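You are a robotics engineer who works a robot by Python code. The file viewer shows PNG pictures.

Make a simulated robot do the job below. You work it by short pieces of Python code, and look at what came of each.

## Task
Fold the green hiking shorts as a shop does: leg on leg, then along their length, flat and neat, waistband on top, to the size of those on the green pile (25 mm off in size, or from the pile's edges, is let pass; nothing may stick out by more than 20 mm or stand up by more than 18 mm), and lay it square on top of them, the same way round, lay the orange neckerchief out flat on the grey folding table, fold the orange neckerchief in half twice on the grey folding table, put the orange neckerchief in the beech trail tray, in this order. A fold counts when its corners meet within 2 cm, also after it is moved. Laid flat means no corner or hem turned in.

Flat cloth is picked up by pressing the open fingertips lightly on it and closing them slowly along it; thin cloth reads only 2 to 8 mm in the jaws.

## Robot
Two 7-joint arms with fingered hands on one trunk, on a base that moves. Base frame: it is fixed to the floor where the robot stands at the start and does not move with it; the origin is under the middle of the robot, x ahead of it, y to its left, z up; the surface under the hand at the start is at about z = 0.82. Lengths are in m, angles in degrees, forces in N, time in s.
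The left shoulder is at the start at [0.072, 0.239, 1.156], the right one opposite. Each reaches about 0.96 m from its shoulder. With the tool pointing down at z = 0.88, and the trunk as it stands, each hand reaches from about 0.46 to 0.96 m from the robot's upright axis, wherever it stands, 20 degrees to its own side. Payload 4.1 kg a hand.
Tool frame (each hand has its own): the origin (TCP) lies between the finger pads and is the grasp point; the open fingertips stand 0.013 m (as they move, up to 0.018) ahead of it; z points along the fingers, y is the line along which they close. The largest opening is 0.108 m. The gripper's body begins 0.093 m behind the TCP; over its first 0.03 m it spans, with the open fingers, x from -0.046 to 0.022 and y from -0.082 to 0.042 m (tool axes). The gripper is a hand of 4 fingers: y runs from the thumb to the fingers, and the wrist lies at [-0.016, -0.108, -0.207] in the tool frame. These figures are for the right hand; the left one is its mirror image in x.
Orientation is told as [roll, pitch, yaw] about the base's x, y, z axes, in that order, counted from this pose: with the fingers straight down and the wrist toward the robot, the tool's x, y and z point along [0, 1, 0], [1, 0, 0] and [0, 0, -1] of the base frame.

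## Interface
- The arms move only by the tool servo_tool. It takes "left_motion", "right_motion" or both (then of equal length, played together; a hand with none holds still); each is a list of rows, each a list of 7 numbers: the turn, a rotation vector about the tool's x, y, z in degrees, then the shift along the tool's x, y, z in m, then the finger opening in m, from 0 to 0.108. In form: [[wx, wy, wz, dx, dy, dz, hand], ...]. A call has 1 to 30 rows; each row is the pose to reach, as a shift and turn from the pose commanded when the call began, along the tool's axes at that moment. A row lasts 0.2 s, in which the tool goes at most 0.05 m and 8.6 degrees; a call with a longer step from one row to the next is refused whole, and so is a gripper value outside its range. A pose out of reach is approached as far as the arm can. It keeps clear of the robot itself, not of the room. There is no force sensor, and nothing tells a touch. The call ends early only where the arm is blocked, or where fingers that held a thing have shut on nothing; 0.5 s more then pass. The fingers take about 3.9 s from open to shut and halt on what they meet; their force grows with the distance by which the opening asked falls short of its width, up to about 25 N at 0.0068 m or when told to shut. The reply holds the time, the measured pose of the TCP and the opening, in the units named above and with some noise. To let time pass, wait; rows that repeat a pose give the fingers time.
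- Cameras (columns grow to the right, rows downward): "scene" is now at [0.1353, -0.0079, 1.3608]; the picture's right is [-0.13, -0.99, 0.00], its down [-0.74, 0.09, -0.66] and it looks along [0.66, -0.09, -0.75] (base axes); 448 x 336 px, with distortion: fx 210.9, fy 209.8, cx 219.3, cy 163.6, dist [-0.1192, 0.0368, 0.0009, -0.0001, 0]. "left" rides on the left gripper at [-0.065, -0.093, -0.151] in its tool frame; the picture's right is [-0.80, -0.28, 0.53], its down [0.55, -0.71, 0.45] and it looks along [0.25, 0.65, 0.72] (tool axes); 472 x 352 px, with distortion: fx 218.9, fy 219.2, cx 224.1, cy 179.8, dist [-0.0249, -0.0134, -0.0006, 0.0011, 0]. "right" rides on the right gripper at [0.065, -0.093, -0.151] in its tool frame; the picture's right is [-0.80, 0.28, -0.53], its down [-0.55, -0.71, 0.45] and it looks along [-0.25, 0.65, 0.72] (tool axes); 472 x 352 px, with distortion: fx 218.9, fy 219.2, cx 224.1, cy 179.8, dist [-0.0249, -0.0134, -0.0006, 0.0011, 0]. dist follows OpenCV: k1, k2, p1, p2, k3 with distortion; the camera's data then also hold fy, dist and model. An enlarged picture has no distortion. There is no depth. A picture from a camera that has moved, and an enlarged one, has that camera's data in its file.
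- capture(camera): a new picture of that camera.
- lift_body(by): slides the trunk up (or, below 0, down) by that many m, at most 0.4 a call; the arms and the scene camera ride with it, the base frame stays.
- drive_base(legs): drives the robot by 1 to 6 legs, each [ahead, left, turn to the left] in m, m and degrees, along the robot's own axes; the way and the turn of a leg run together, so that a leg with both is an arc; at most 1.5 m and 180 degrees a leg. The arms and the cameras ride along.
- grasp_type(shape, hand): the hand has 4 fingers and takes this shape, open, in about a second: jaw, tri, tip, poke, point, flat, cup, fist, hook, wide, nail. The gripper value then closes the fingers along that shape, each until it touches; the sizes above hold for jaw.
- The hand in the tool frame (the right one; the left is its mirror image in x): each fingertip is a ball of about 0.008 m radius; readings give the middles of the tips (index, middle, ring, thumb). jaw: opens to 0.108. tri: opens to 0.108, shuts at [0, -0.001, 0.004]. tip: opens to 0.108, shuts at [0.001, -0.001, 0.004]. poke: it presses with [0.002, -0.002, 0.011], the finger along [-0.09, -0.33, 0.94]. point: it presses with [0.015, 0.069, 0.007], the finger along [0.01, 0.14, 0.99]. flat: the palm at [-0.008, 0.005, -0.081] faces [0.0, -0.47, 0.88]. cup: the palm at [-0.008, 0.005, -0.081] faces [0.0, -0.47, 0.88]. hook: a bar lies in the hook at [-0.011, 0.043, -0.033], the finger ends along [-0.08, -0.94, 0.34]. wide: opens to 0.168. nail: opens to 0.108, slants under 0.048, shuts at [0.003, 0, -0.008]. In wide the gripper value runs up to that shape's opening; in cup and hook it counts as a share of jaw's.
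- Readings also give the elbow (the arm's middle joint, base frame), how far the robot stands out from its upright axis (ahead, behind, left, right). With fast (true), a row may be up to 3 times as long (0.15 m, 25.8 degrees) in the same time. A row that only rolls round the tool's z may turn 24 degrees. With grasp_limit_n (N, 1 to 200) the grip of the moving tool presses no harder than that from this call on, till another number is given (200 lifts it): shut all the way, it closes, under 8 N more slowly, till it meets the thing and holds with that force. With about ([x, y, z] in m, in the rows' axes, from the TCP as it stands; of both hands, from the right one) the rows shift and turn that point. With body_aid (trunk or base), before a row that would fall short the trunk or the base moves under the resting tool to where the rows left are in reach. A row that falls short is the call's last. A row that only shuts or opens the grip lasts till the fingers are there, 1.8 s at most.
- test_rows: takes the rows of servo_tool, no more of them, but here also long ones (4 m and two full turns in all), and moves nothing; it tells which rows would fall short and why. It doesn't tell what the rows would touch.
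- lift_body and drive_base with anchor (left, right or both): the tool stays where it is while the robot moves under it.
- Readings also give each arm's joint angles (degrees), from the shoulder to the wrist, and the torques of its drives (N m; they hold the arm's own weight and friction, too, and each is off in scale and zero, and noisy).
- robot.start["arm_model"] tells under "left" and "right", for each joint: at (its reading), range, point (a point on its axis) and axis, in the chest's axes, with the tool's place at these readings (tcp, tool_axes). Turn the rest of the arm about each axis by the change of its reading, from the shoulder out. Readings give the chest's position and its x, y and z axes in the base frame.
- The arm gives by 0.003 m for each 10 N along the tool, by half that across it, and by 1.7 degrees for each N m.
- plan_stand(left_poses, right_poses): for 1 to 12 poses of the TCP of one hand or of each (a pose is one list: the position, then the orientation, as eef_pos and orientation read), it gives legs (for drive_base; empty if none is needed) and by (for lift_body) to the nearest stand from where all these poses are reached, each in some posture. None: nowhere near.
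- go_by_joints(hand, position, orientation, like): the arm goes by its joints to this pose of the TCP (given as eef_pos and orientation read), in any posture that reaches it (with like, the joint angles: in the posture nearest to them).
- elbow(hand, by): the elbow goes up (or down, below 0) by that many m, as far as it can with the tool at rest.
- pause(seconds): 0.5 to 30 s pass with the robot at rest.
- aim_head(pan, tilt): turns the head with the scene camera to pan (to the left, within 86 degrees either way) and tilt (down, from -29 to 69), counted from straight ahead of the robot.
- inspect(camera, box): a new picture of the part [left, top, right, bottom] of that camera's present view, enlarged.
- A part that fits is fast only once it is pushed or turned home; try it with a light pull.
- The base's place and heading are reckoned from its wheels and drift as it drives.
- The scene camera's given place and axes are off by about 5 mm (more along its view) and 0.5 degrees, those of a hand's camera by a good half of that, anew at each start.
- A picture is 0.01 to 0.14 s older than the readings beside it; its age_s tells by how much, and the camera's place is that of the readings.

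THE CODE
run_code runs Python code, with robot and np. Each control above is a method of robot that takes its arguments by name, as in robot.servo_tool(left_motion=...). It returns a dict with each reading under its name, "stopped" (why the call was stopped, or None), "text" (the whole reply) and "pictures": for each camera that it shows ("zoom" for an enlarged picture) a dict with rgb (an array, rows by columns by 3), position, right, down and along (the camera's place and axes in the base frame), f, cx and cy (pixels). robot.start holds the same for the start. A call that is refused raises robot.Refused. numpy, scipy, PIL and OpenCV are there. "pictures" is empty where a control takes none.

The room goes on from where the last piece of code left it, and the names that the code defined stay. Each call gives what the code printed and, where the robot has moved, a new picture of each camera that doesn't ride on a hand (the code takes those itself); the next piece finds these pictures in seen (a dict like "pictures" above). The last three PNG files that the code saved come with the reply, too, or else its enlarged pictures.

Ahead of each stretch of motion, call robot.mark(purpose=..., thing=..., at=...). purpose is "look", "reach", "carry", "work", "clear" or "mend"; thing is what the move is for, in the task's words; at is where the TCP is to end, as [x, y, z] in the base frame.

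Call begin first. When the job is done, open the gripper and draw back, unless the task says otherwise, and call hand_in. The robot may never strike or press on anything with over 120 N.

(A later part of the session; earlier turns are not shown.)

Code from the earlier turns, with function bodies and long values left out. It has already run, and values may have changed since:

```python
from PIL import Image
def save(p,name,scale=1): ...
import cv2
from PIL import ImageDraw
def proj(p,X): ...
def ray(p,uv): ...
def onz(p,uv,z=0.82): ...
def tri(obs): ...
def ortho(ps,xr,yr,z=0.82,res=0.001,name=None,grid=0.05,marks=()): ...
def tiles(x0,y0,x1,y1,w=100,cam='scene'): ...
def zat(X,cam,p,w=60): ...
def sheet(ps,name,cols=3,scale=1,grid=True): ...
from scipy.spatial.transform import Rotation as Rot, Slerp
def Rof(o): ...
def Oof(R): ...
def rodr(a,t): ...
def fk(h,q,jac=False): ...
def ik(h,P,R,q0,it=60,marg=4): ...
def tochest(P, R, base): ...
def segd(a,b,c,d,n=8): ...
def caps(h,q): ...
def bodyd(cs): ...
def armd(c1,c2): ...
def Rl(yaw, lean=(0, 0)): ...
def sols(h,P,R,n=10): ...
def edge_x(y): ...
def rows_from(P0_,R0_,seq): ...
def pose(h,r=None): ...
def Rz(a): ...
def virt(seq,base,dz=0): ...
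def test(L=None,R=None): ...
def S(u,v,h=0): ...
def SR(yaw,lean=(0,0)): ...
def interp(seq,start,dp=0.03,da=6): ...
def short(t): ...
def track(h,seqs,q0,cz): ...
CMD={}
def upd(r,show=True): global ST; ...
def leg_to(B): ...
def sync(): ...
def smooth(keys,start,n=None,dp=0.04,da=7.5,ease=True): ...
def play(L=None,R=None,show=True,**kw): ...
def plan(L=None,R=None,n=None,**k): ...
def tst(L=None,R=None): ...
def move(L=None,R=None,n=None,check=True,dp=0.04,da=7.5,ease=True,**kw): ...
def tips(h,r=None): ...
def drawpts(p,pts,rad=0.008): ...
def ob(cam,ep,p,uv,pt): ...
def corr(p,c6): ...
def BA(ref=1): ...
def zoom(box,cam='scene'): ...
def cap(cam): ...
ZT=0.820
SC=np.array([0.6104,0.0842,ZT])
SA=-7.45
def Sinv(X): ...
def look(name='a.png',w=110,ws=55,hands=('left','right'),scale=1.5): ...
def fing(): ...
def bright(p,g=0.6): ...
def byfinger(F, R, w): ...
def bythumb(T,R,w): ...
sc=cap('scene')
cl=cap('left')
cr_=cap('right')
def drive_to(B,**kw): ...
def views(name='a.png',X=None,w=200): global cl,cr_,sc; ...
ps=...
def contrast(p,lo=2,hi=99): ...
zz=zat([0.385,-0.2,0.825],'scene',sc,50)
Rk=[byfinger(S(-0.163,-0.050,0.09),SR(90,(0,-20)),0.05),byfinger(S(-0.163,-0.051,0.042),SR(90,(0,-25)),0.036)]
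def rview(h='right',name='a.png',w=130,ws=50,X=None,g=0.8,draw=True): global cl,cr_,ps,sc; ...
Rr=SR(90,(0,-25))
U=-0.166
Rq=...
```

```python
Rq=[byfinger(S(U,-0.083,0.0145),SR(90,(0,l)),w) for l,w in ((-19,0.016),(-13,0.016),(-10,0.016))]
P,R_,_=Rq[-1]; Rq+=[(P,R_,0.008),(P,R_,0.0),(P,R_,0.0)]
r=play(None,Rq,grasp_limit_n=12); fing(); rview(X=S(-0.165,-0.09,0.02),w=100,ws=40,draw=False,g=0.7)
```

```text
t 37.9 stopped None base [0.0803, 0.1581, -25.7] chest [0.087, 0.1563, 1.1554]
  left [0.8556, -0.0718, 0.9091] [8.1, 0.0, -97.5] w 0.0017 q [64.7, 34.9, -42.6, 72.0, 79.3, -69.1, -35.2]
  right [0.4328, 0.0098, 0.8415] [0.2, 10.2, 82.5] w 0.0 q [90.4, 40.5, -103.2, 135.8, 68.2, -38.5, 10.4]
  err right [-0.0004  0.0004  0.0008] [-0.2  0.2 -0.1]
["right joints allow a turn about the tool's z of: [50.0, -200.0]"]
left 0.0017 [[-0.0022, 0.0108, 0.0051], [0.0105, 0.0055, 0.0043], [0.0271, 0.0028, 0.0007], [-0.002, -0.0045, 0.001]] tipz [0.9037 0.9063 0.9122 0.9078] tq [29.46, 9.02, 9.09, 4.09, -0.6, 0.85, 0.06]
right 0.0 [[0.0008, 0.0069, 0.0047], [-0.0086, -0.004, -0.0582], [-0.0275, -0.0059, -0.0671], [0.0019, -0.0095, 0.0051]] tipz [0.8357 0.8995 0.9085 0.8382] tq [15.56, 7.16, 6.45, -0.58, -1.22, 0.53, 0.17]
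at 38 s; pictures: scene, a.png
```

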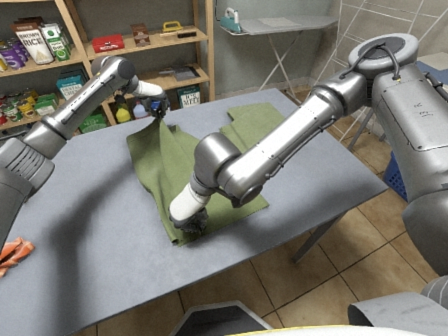

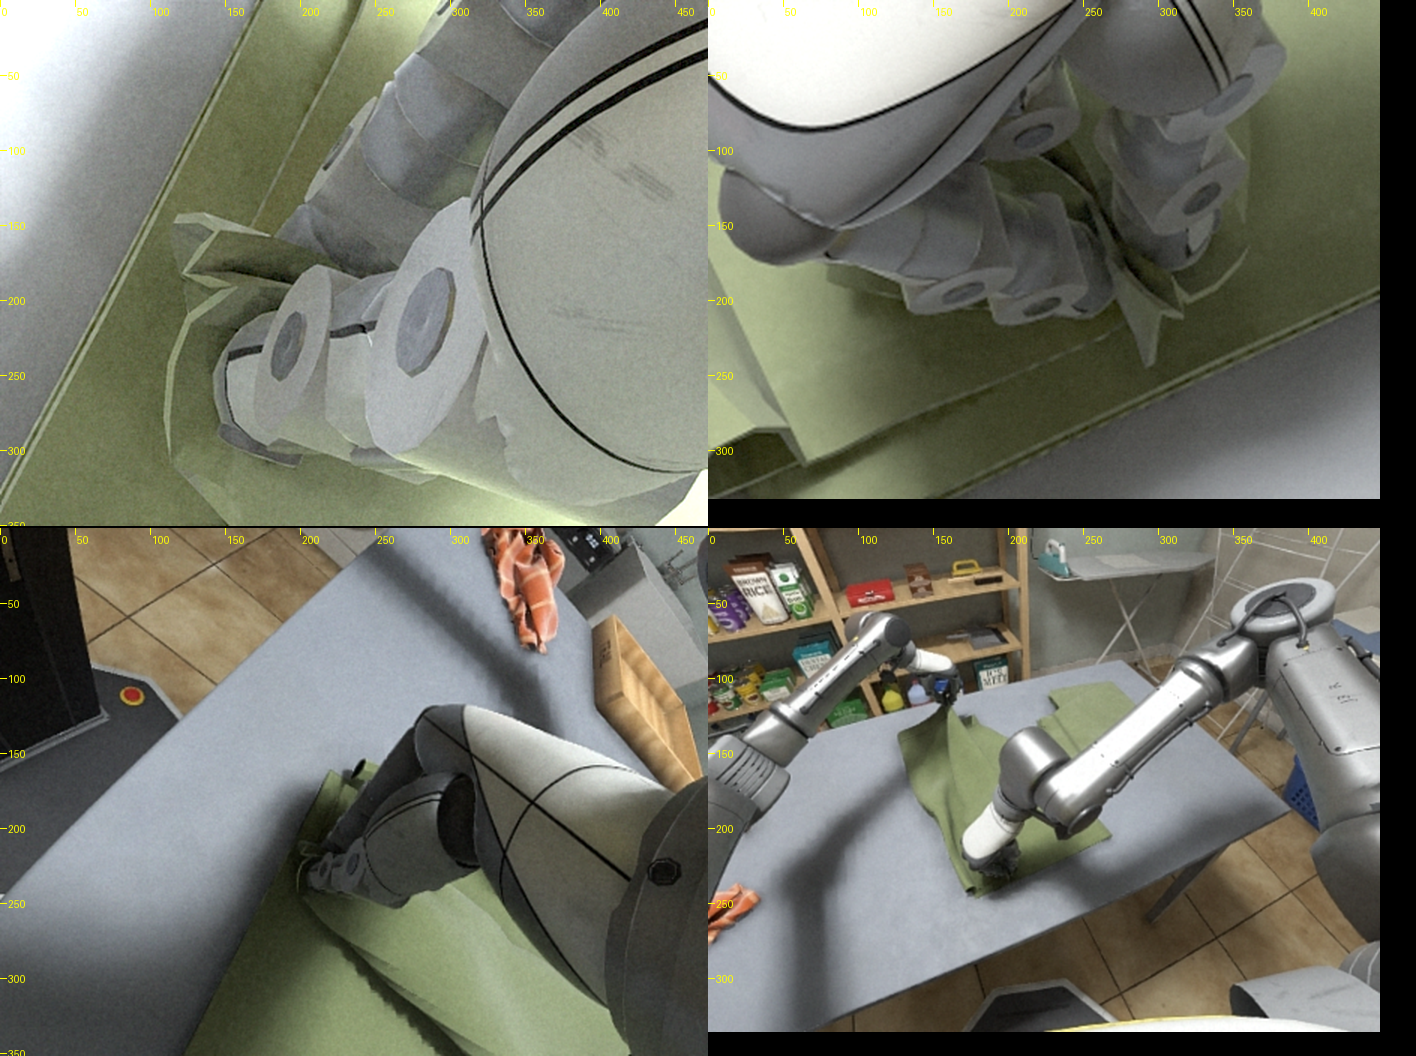

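```python
robot.mark(purpose='work',thing='green hiking shorts',at=list(S(-0.166,-0.29,0.025)))
Rk=[(S(U,-0.115,0.06),SR(90,(0,-3)),0.0),(S(U,-0.18,0.095),SR(90,(0,10)),0.0),(S(U-0.002,-0.245,0.075),SR(90,(0,28)),0.0)]
Lk=[(S(0.264,-0.14,0.07),SR(-90,(10,15)),0.0)]
r=move(Lk,Rk,n=12); fing()
views(X=S(0.05,-0.15,0.03),w=200)
```

```text
t 41.5 stopped None base [0.0803, 0.1581, -25.7] chest [0.0866, 0.1549, 1.1561]
  left [0.8535, -0.0901, 0.8896] [10.4, 14.9, -96.1] w 0.0017 q [71.0, 28.4, -51.5, 64.2, 71.6, -74.6, -31.4]
  right [0.4125, -0.1371, 0.894] [-0.2, -28.3, 82.5] w 0.0 q [61.6, 72.7, -71.0, 122.8, 147.4, -44.2, -80.6]
  err left [-0.0005 -0.0013 -0.0004] [-0.  -0.2 -0. ]
  err right [ 0.0004 -0.0002 -0.001 ] [ 0.3 -0.2 -0.1]
["left joints allow a turn about the tool's z of: [20.0, -140.0]", "right joints allow a turn about the tool's z of: [70.0, -160.0]"]
left 0.0017 [[-0.0022, 0.0108, 0.0051], [0.0105, 0.0055, 0.0043], [0.0271, 0.0028, 0.0007], [-0.002, -0.0045, 0.001]] tipz [0.8816 0.8859 0.8929 0.8895] tq [30.26, 8.48, 8.4, 3.61, -0.86, 0.63, 0.03]
right 0.0 [[0.0008, 0.0069, 0.0047], [-0.009, -0.0034, -0.0632], [-0.0272, -0.0047, -0.0708], [0.0006, -0.0088, 0.0057]] tipz [0.8931 0.9481 0.9542 0.8848] tq [13.41, 11.68, 8.04, -0.23, 0.55, 0.18, 0.34]
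at 42 s; pictures: scene, a.png
```

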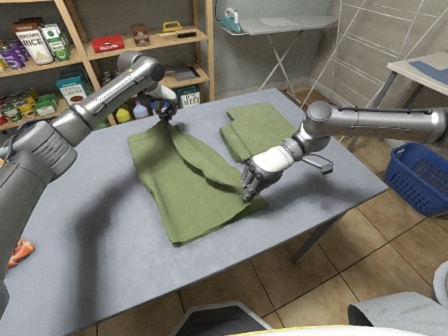

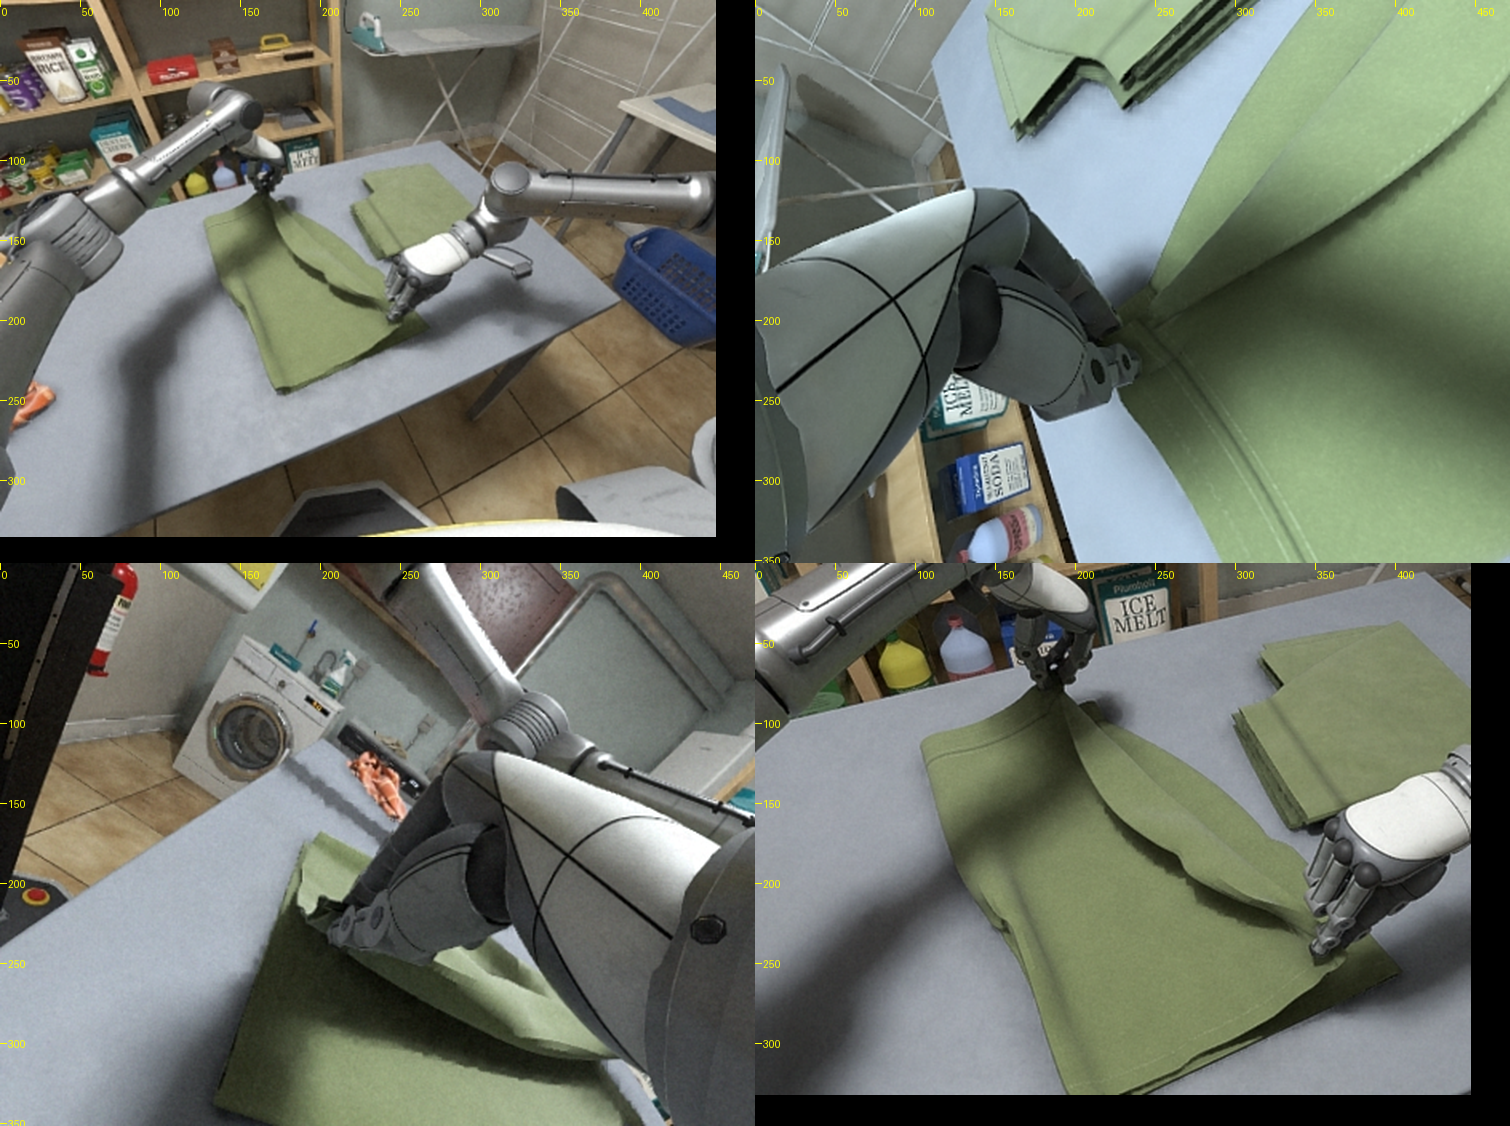

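```python
def orthoS(ps,name,ur=(-0.25,0.36),vr=(-0.40,0.10),h=0.008,res=0.0006,marks=()):
    us=np.arange(ur[1],ur[0],-res); vs=np.arange(vr[1],vr[0],-res)
    G=np.stack([*np.meshgrid(us,vs,indexing='ij'),np.full((len(us),len(vs)),h)],-1); X=G@Rz(SA).T+SC
    out=np.zeros((len(us),len(vs),3),np.uint8)
    for p in ps:
        uv=proj(p,X).astype(np.float32); hh,w=p['rgb'].shape[:2]
        m=(uv[...,0]>=0)&(uv[...,0]<=w-1)&(uv[...,1]>=0)&(uv[...,1]<=hh-1)
        im=cv2.remap(p['rgb'],uv[...,0],uv[...,1],cv2.INTER_CUBIC); out[m]=im[m]
    im=Image.fromarray(out); d=ImageDraw.Draw(im,'RGBA')
    for x in np.arange(np.ceil(ur[0]/0.05)*0.05,ur[1],0.05):
        r=(ur[1]-x)/res; d.line([(0,r),(im.width,r)],fill=(255,255,255,50)); d.text((2,r-11),'%.2f'%x,fill=(255,255,0,255))
    for y in np.arange(np.ceil(vr[0]/0.05)*0.05,vr[1],0.05):
        c=(vr[1]-y)/res; d.line([(c,0),(c,im.height)],fill=(255,255,255,50)); d.text((c+2,2),'%.2f'%y,fill=(255,255,0,255))
    for m in marks:
        r=(ur[1]-m[0])/res; c=(vr[1]-m[1])/res; d.ellipse([c-3,r-3,c+3,r+3],outline=(255,0,0,255))
    im.save(name)
def cover(pts,cam='scene',p=None,w=80):
    p=p or cap(cam); uv=proj(p,np.array(pts)); H,W=p['rgb'].shape[:2]
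    x0,y0=np.clip(uv.min(0),0,[W-w,H-w*0.75]); x1,y1=np.clip(uv.max(0),0,[W,H])
    return [p]+tiles(x0,y0,max(x1,x0+w),max(y1,y0+w*0.75),w=w,cam=cam)
box=[S(u,v) for u in(-0.23,0.34) for v in(0.05,-0.36)]
orthoS(cover(box),'a.png')
ps=[bright(zat(pose('right')[0],'scene',sc,60),0.9),bright(zat(pose('right')[0],'right',cr_,110),0.8),bright(zat(pose('left')[0],'scene',sc,60),0.9),bright(zat(S(-0.18,-0.05),'scene',sc,60),0.9)]
sheet(ps,'b.png',2,1.5)
```

```text
at 42 s; pictures: a.png, b.png
```

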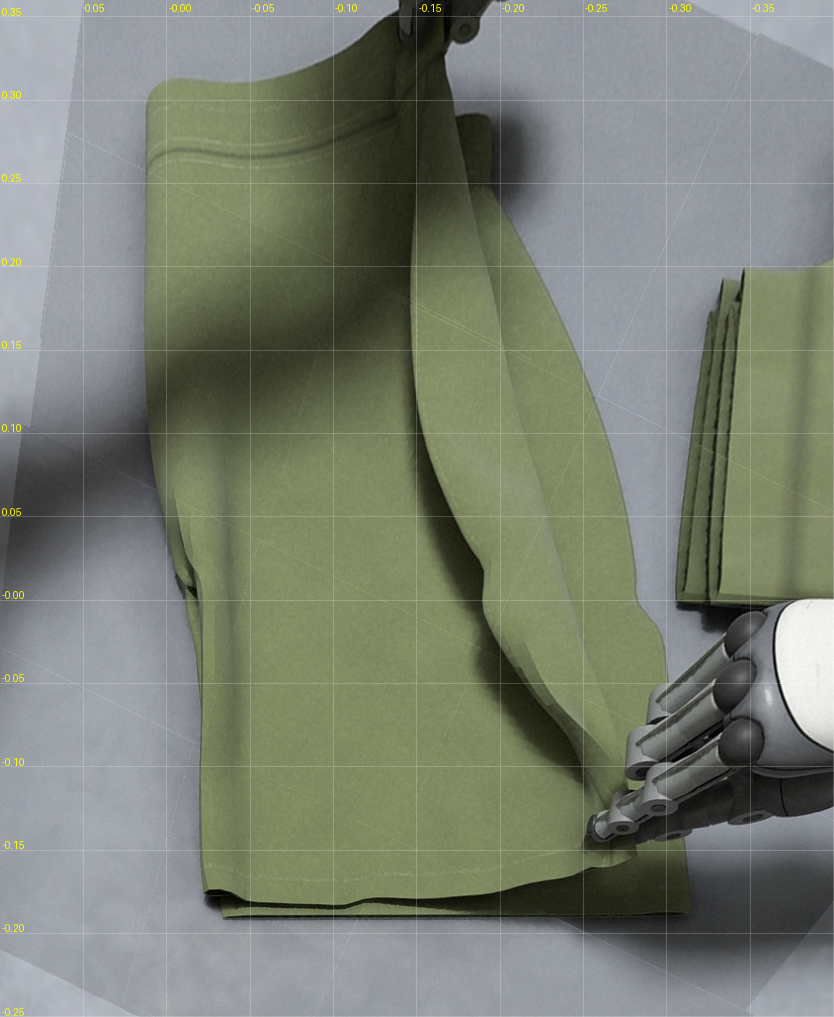

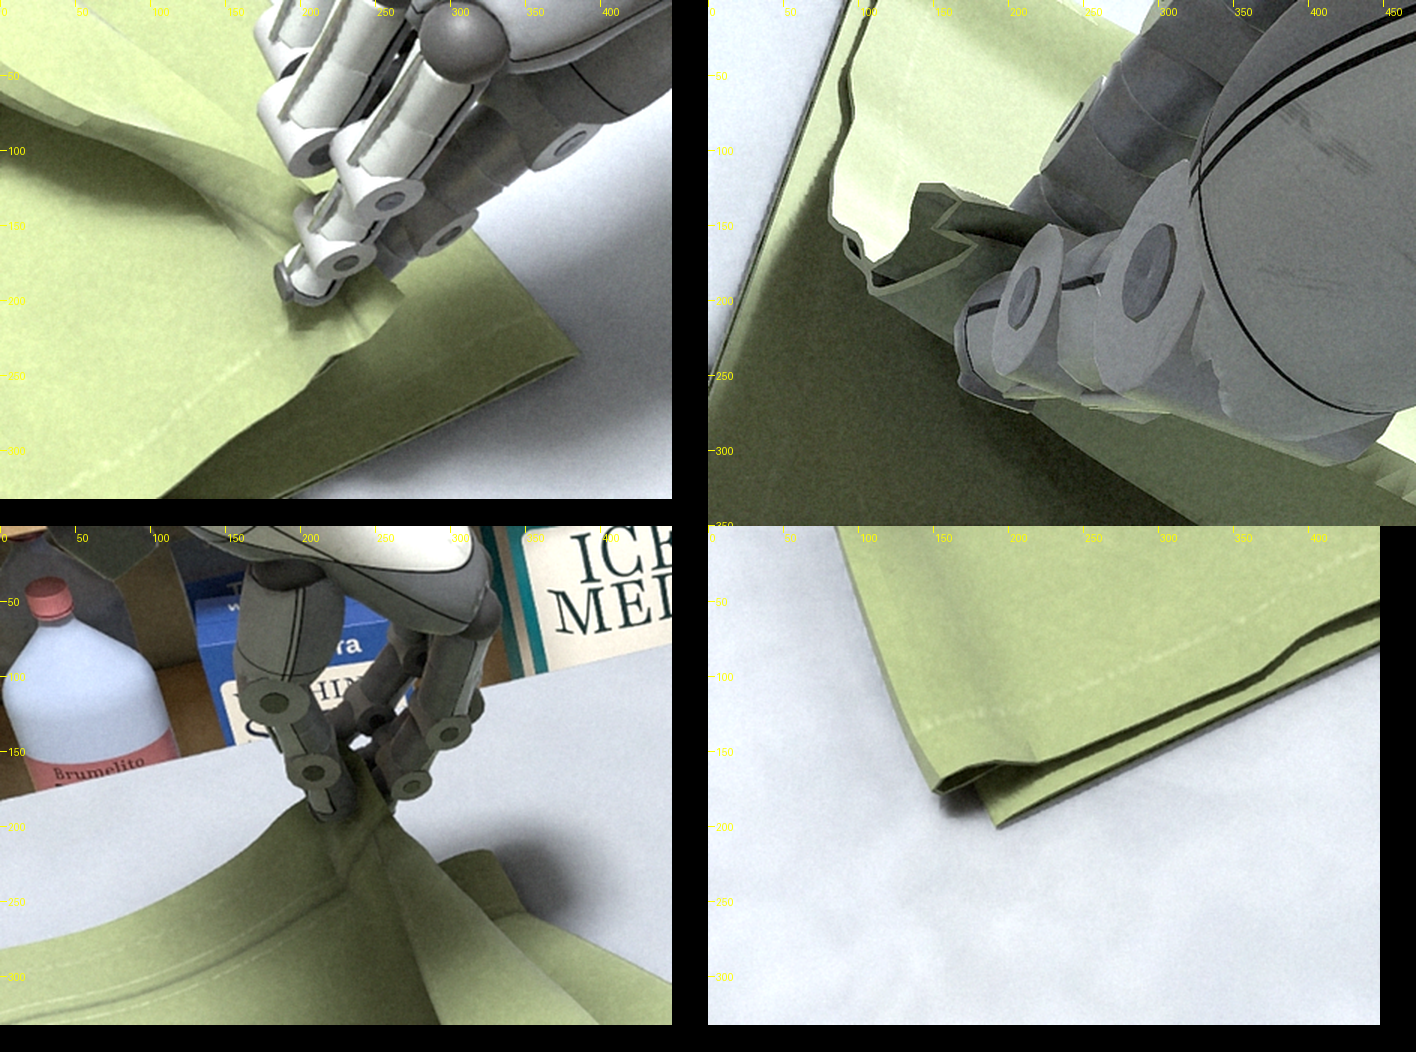

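```python
Rk=[(S(-0.169,-0.275,0.05),SR(90,(0,36)),0.0),(S(-0.170,-0.292,0.030),SR(90,(0,40)),0.0)]
Lk=[(S(0.264,-0.158,0.05),SR(-90,(12,22)),0.0),(S(0.264,-0.170,0.034),SR(-90,(13,27)),0.0)]
r=move(Lk,Rk,n=7); fing()
orthoS(cover(box),'a.png')
sc=cap('scene'); cl=cap('left'); cr_=cap('right')
ps=[bright(zat(pose('right')[0],'scene',sc,60),0.9),bright(zat(pose('right')[0],'right',cr_,130),0.8),bright(zat(pose('left')[0],'scene',sc,60),0.9),bright(zat(pose('left')[0],'left',cl,130),0.9)]
sheet(ps,'b.png',2,1.5)
```

```text
t 44.2 stopped None base [0.0803, 0.1581, -25.7] chest [0.0863, 0.1545, 1.1551]
  left [0.8504, -0.1183, 0.8537] [14.0, 26.6, -94.2] w 0.0017 q [75.9, 17.8, -59.7, 49.2, 66.2, -75.4, -32.2]
  right [0.4042, -0.1826, 0.8489] [-0.1, -40.1, 82.6] w 0.0 q [39.2, 67.5, -51.9, 107.9, 151.7, -61.9, -92.5]
  err left [ 0.0003  0.0003 -0.0003] [-0.1  0.  -0.1]
  err right [ 0.0002  0.0007 -0.0011] [ 0.1 -0.1 -0. ]
["left joints allow a turn about the tool's z of: [10.0, -120.0]", "right joints allow a turn about the tool's z of: [110.0, -130.0]"]
left 0.0017 [[-0.0022, 0.0108, 0.0051], [0.0105, 0.0055, 0.0043], [0.0271, 0.0028, 0.0007], [-0.002, -0.0045, 0.001]] tipz [0.844  0.8498 0.8577 0.8544] tq [30.88, 7.45, 6.71, 2.5, -0.97, 0.37, -0.03]
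right 0.0 [[0.0008, 0.0069, 0.0047], [-0.009, -0.0034, -0.0632], [-0.0272, -0.0047, -0.0708], [0.0006, -0.0088, 0.0057]] tipz [0.8497 0.8951 0.9001 0.8389] tq [12.81, 16.38, 8.16, 0.55, 1.21, -0.25, 0.31]
at 44 s; pictures: scene, a.png, b.png
```

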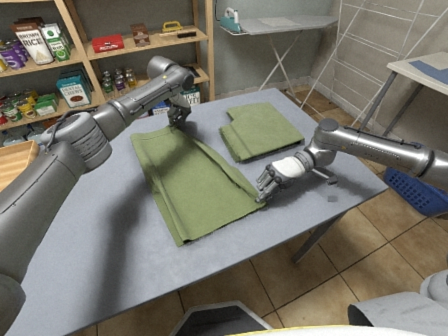

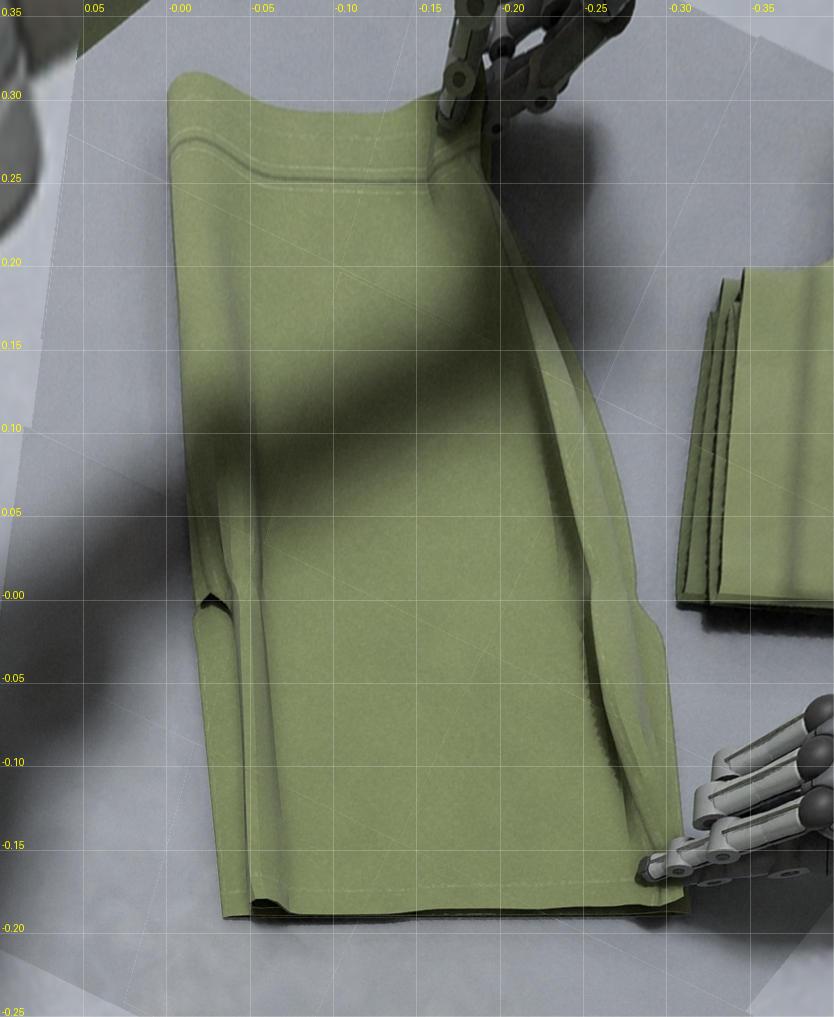

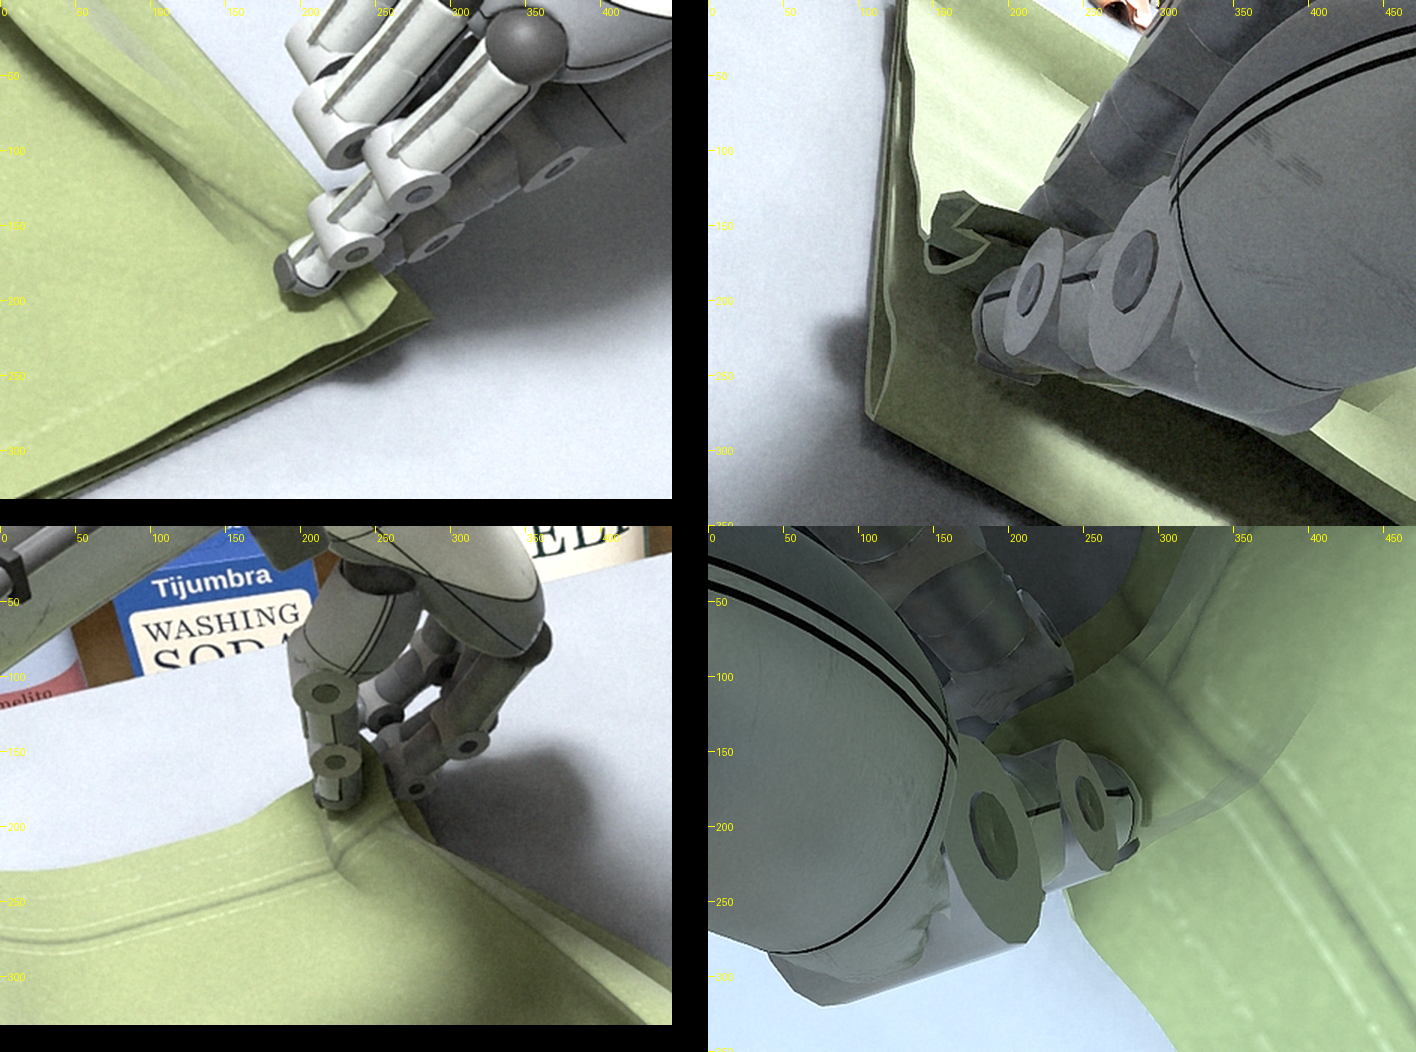

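```python
robot.mark(purpose='clear',thing='green hiking shorts',at=list(S(-0.17,-0.36,0.10)))
Pl,Rl_,_=CMD['left']; Pr,Rr,_=CMD['right']
yl=Rl_[:,1]; yr=Rr[:,1]; V=Rz(SA)@np.array([0,1,0]); Z=np.array([0,0,1.])
Lq=[(Pl-yl*w/2*0.6+Z*0.001*k,Rl_,w) for k,w in enumerate((0.008,0.016,0.024,0.030,0.034))]
Rq=[(Pr+yr*w/2*0.8+V*0.001*k,Rr,w) for k,w in enumerate((0.008,0.016,0.024,0.030,0.034))]
Lq+=smooth([(Lq[-1][0]-V*0.018+Z*0.02,Rl_,0.04),(S(0.255,-0.20,0.11),SR(-90,(15,10)),0.045)],Lq[-1],n=7)
Rq+=smooth([(Rq[-1][0]-V*0.035+Z*0.012,Rr,0.04),(S(-0.17,-0.345,0.10),SR(90,(0,25)),0.045)],Rq[-1],n=7)
print(tst(Lq,Rq)); r=play(Lq,Rq); fing()
orthoS(cover(box),'a.png'); views('b.png',X=S(0.05,-0.15,0.03),w=200)
```

```text
every row is in reach
t 47.2 stopped None base [0.0804, 0.1581, -25.7] chest [0.086, 0.1548, 1.1565]
  left [0.8368, -0.1466, 0.9308] [15.2, 9.9, -96.1] w 0.0422 q [73.0, 25.8, -50.4, 67.2, 67.7, -71.5, -27.3]
  right [0.3971, -0.2359, 0.9195] [-0.1, -24.9, 82.4] w 0.0442 q [43.5, 76.3, -43.9, 115.7, 142.1, -65.2, -75.7]
  err left [-0.0005  0.0006  0.0008] [ 0. -0.  0.]
  err right [-0.     -0.0001 -0.0005] [-0.1 -0.1 -0.2]
["left joints allow a turn about the tool's z of: [30.0, -140.0]", "right joints allow a turn about the tool's z of: [50.0, -140.0]"]
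left 0.0422 [[-0.0087, 0.0301, 0.0044], [0.0082, 0.0303, 0.0036], [0.0281, 0.0299, 0.0], [0.0027, -0.0313, 0.0032]] tipz [0.9192 0.9243 0.9329 0.9338] tq [29.66, 7.37, 8.76, 3.51, -0.73, 0.63, 0.05]
right 0.0442 [[0.0008, 0.0296, 0.0038], [-0.0089, -0.004, -0.0512], [-0.0271, -0.0079, -0.06], [-0.0034, -0.0293, 0.0023]] tipz [0.9285 0.9643 0.9706 0.9051] tq [12.25, 15.37, 8.7, -0.71, 0.72, 0.39, 0.21]
at 47 s; pictures: scene, a.png, b.png
```

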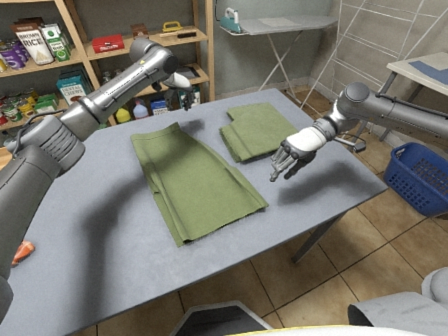

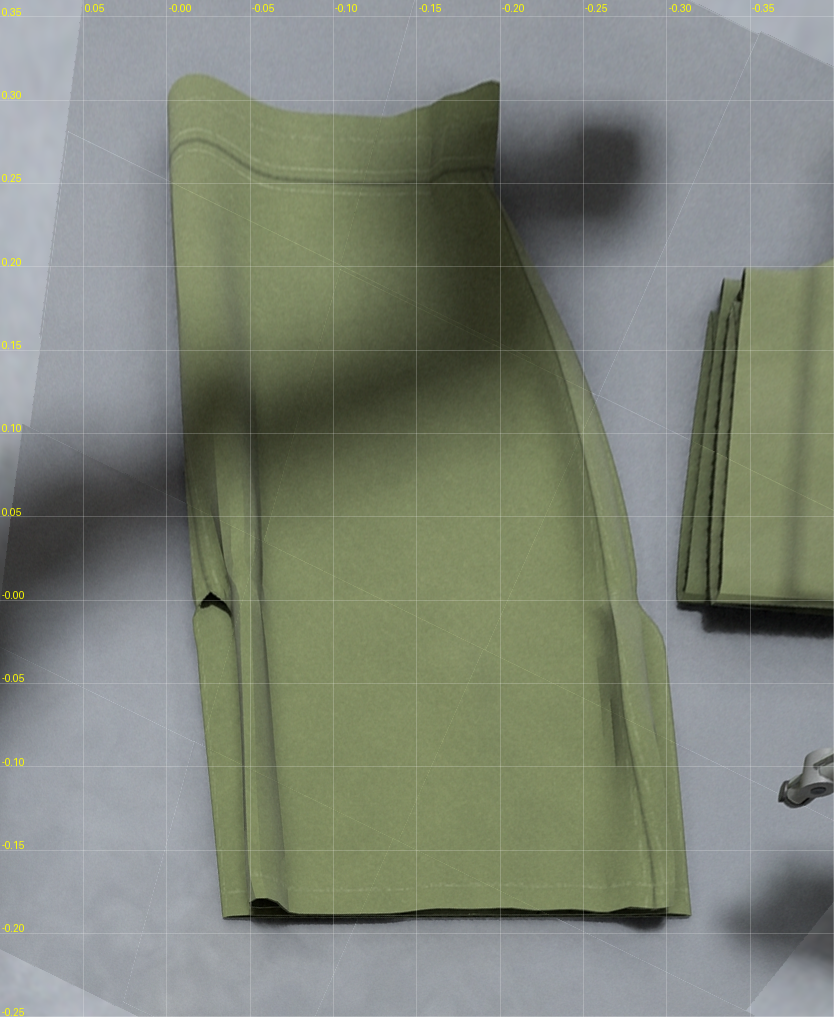

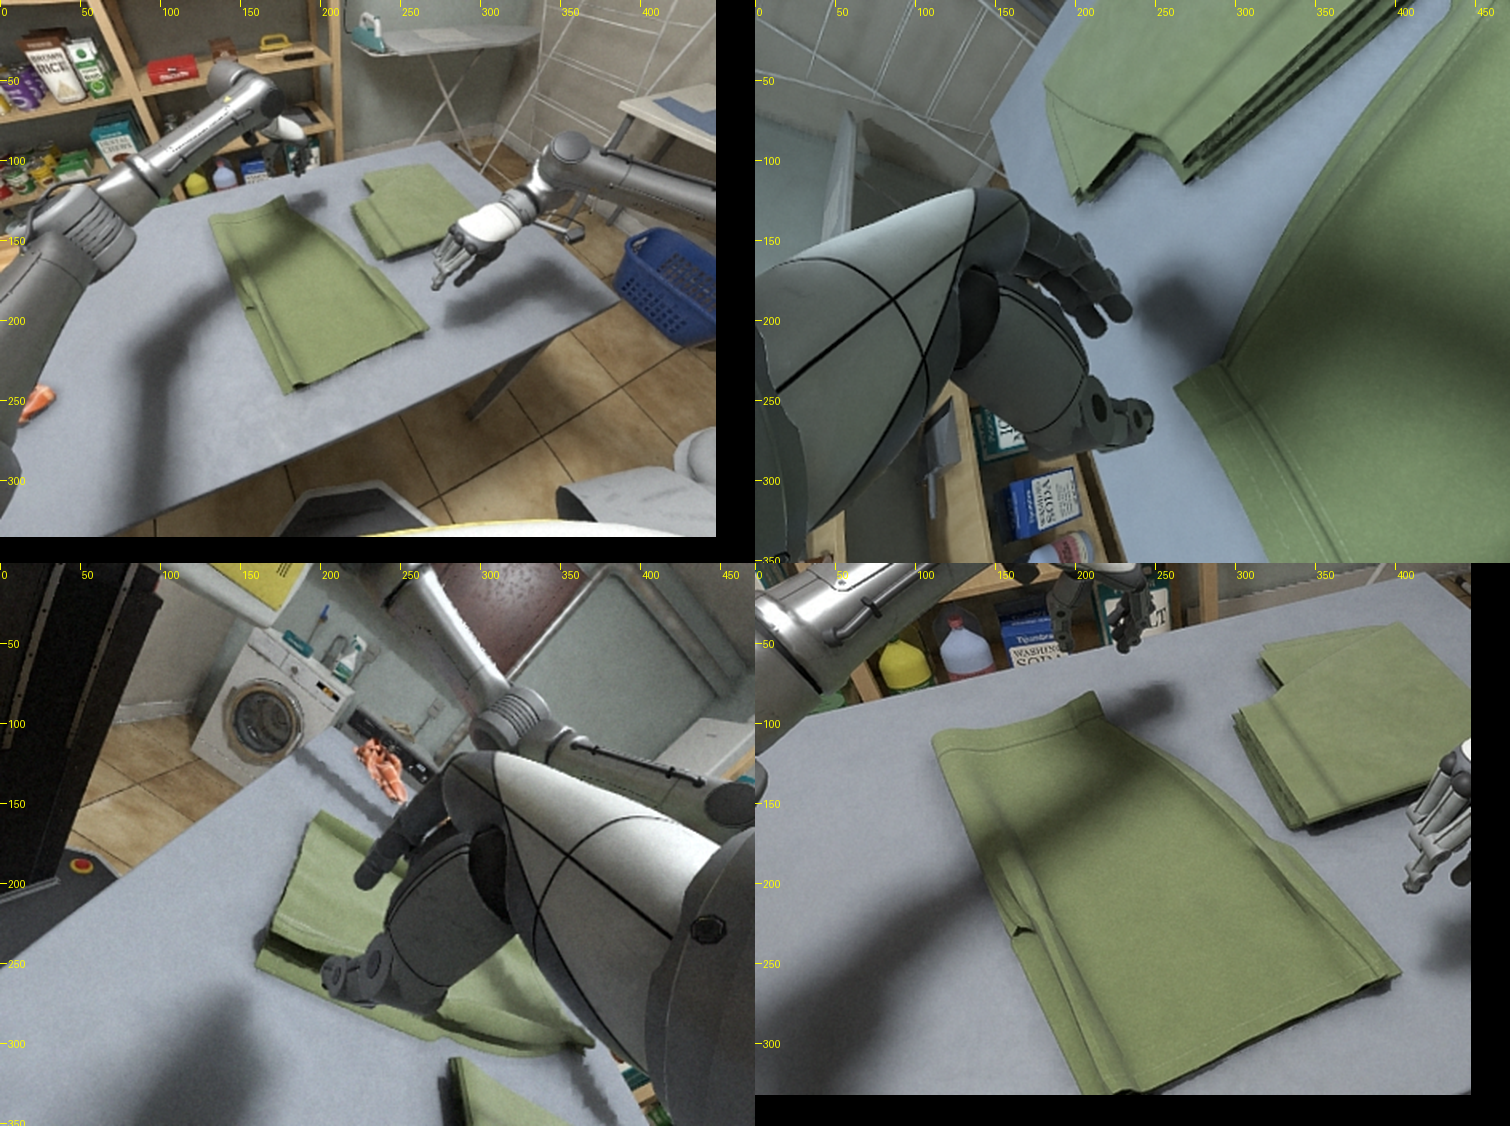

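```python
ps=[contrast(zat(S(-0.18,-0.29,0.01),'right',cr_,70)),contrast(zat(S(-0.18,-0.08,0.01),'right',cr_,70)),contrast(zat(S(0.05,-0.27,0.01),'right',cr_,130)),
    contrast(zat(S(-0.18,-0.28,0.01),'scene',sc,40)),contrast(zat(S(-0.18,-0.06,0.01),'scene',sc,40)),contrast(zat(S(0.0,-0.04,0.01),'scene',sc,40)),
    contrast(zat(S(-0.02,-0.27,0.01),'scene',sc,50)),contrast(zat(S(0.27,-0.18,0.02),'left',cl,90)),contrast(zat(S(0.05,-0.27,0.01),'left',cl,130))]
sheet(ps,'a.png',3,1.15)
```

```text
at 47 s; pictures: a.png
```

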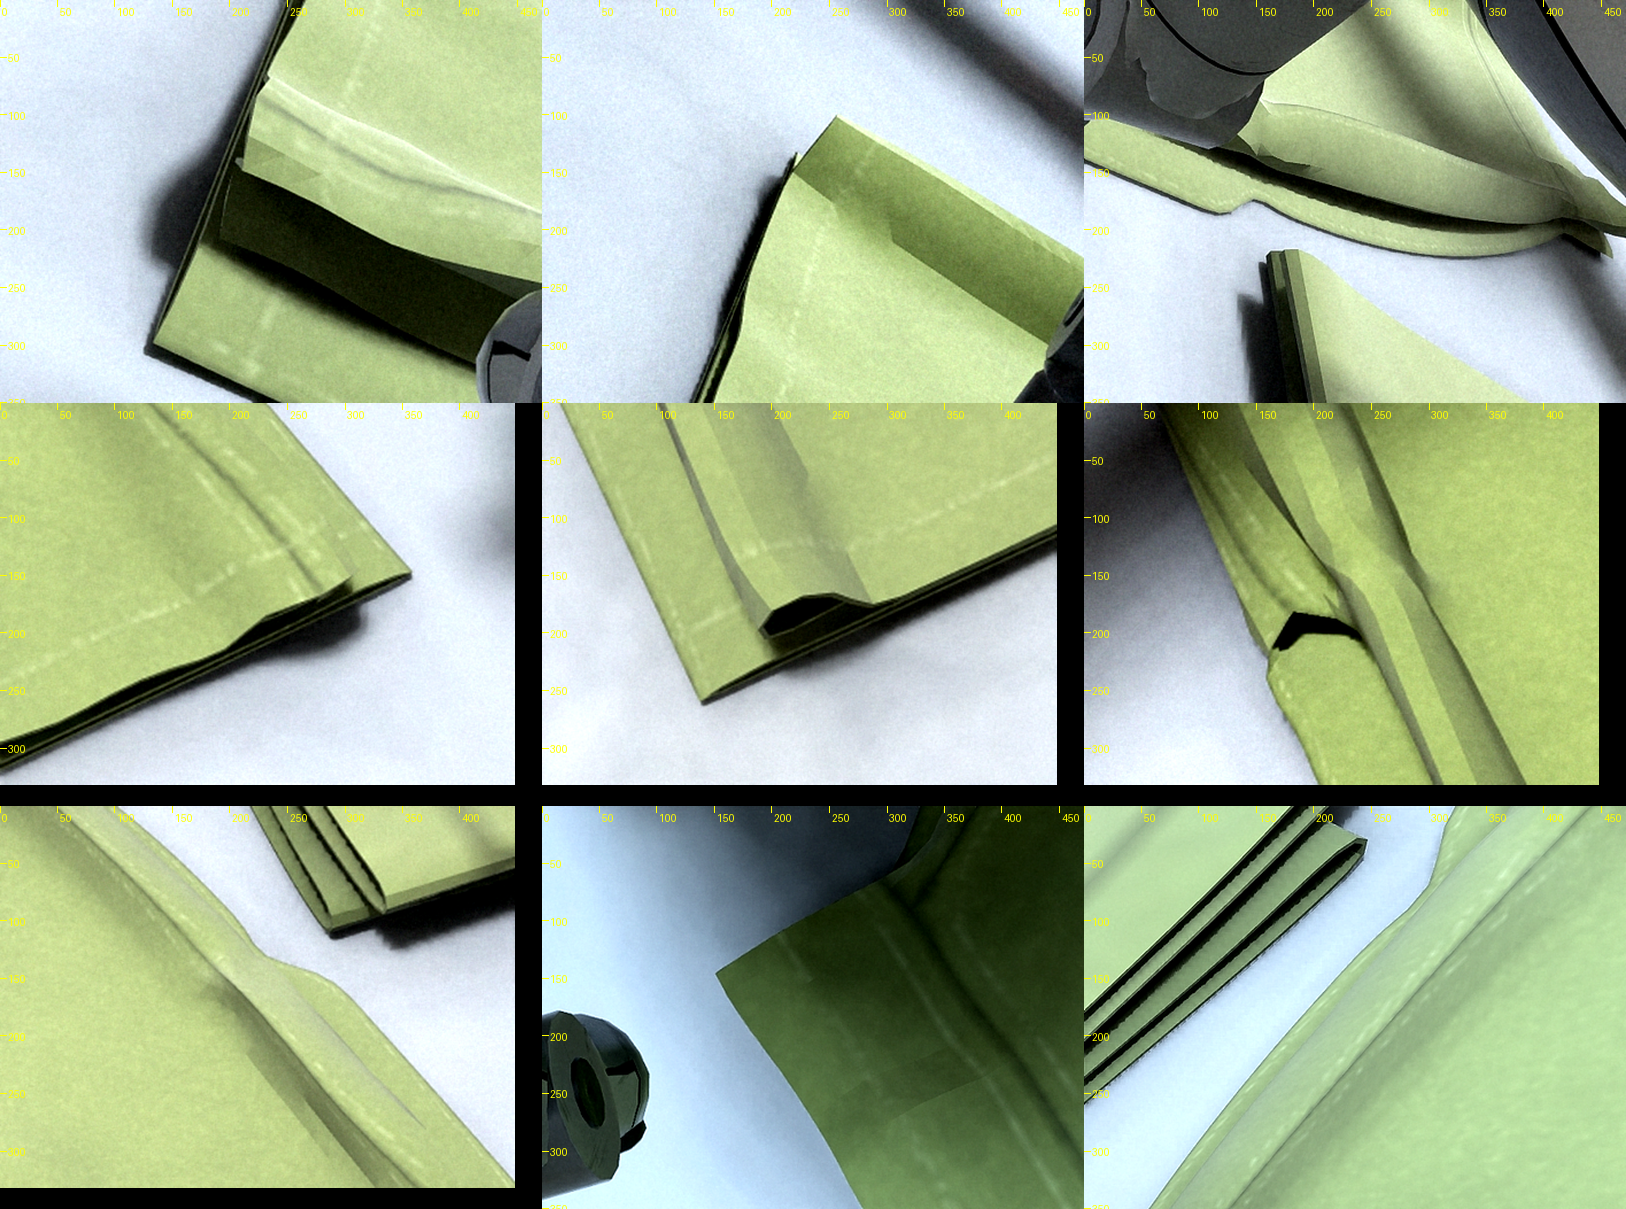

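```python
print('corner',onz(sc,(387,188),ZT),'leg',onz(sc,(295,262),0),'basket',onz(sc,(430,216),0),onz(sc,(390,190),0),'small table leg',onz(sc,(372,128),0))
def pinch(T,F,roll=0,h='right'):
    """pose with thumb tip at T and index tip at F; roll leans the wrist toward the tool's -x (right) / +x (left) side"""
    T=np.array(T,float); F=np.array(F,float); d=F-T; L=np.linalg.norm(d); w=max(L-0.0135,0)
    y=d/L; z=np.array([0,0,-1.]); z=z-y*(z@y); z/=np.linalg.norm(z); x=np.cross(y,z)
    R=np.array([x,y,z]).T; sx=1 if h=='right' else -1
    R=R@Rot.from_rotvec([0,np.radians(roll)*sx,0]).as_matrix()
    return ((T+F)/2-R@np.array([-0.001*sx,0,0.003]),R,w)
VL,VR=-0.030,-0.173
hl=pinch(S(0.222,VL,0.07),S(0.302,VL,0.066),12,'left'); hr=pinch(S(0.222,VR,0.07),S(0.302,VR,0.066),12,'right')
print(Oof(hl[1]),Oof(hr[1]),hl[2], hl[0]+hl[1]@[-0.065,-0.093,-0.151],hr[0]+hr[1]@[0.065,-0.093,-0.151])
Lk=[(S(0.26,-0.03,0.115),SR(-55,(8,-3)),0.07),hl]
Rk=[(S(0.0,-0.31,0.12),SR(50,(0,18)),0.06),(S(0.2,-0.21,0.11),SR(10,(0,12)),0.066),hr]
a,b=plan(Lk,Rk); print(len(a),tst(a,b))
```

```text
corner [ 0.2062 -0.5804  0.82  ] leg [ 0.2571 -0.512   0.    ] basket [-0.1247 -1.6189  0.    ] [ 0.186  -1.5892  0.    ] small table leg [ 0.7259 -2.2482  0.    ]
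[-12.       2.8624  -7.45  ] [12.      2.8624 -7.45  ] 0.06659993757800307 [ 0.7781 -0.0008  1.0568] [ 0.768  -0.0781  1.0568]
16 every row is in reach
at 47 s; pictures: scene
```

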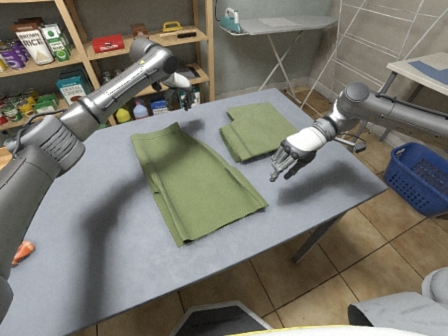

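```python
robot.mark(purpose='reach',thing='green hiking shorts',at=list(S(0.26,-0.10,0.013)))
r=upd(robot.grasp_type(shape='tip',hand='left'),False); CMD['left']=(CMD['left'][0],CMD['left'][1],0.102)
hl=pinch(S(0.222,VL,0.06),S(0.302,VL,0.056),12,'left'); hr=pinch(S(0.222,VR,0.06),S(0.302,VR,0.056),12,'right')
Lk=[(S(0.26,-0.06,0.115),SR(-55,(8,-3)),0.07),hl]; Rk[-1]=hr
r=move(Lk,Rk); fing()
def both(name='a.png',w=150,ws=70,g=0.8,draw=False,X=None):
    global sc,cl,cr_,ps
    sc=cap('scene'); cl=cap('left'); cr_=cap('right'); ps=[]
    for h,c in(('left',cl),('right',cr_)):
        Y=pose(h)[0] if X is None else X[h]
        for p in (bright(zat(Y,h,c,w),g),bright(zat(Y,'scene',sc,ws),g)): ps.append(drawpts(p,tips(h)[[0,3]]) if draw else p)
    sheet(ps,name,2,1.5)
both(X={'left':S(0.26,VL,0.03),'right':S(0.26,VR,0.03)})
orthoS([cl],'b.png',ur=(0.1,0.36),vr=(-0.3,0.08),h=0.01); orthoS([cr_],'c.png',ur=(0.1,0.36),vr=(-0.3,0.08),h=0.01)
```

```text
t 53.8 stopped None base [0.0804, 0.1581, -25.7] chest [0.088, 0.1563, 1.1553]
  left [0.8659, 0.0198, 0.8812] [-12.2, 3.1, -7.5] w 0.0693 q [46.6, 34.8, -33.5, 92.8, 30.8, -84.2, 64.9]
  right [0.8479, -0.1208, 0.8813] [12.0, 2.9, -7.3] w 0.0677 q [84.1, 19.4, -82.9, 60.4, 72.8, -45.9, 51.3]
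  err left [-0.0005 -0.0003  0.0001] [-0.2  0.3 -0. ]
  err right [-0.0001  0.0002  0.0002] [0.  0.  0.1]
["left joints allow a turn about the tool's z of: [120.0, -50.0]", "right joints allow a turn about the tool's z of: [40.0, -30.0]"]
left 0.0693 [[-0.0002, 0.0415, 0.0044], [0.0103, -0.0041, -0.0508], [0.0274, -0.0077, -0.0598], [0.0051, -0.0406, 0.0022]] tipz [0.8747 0.9288 0.9342 0.8802] tq [25.28, 8.41, 8.33, 5.68, -1.26, 0.56, 0.04]
right 0.0677 [[0.0004, 0.0412, 0.0041], [-0.0089, -0.004, -0.0512], [-0.0271, -0.0079, -0.06], [-0.0043, -0.0412, 0.0027]] tipz [0.8753 0.9297 0.9347 0.8799] tq [22.1, 8.61, 7.83, -2.0, -1.46, 0.84, 0.16]
at 54 s; pictures: scene, a.png, b.png, c.png
```

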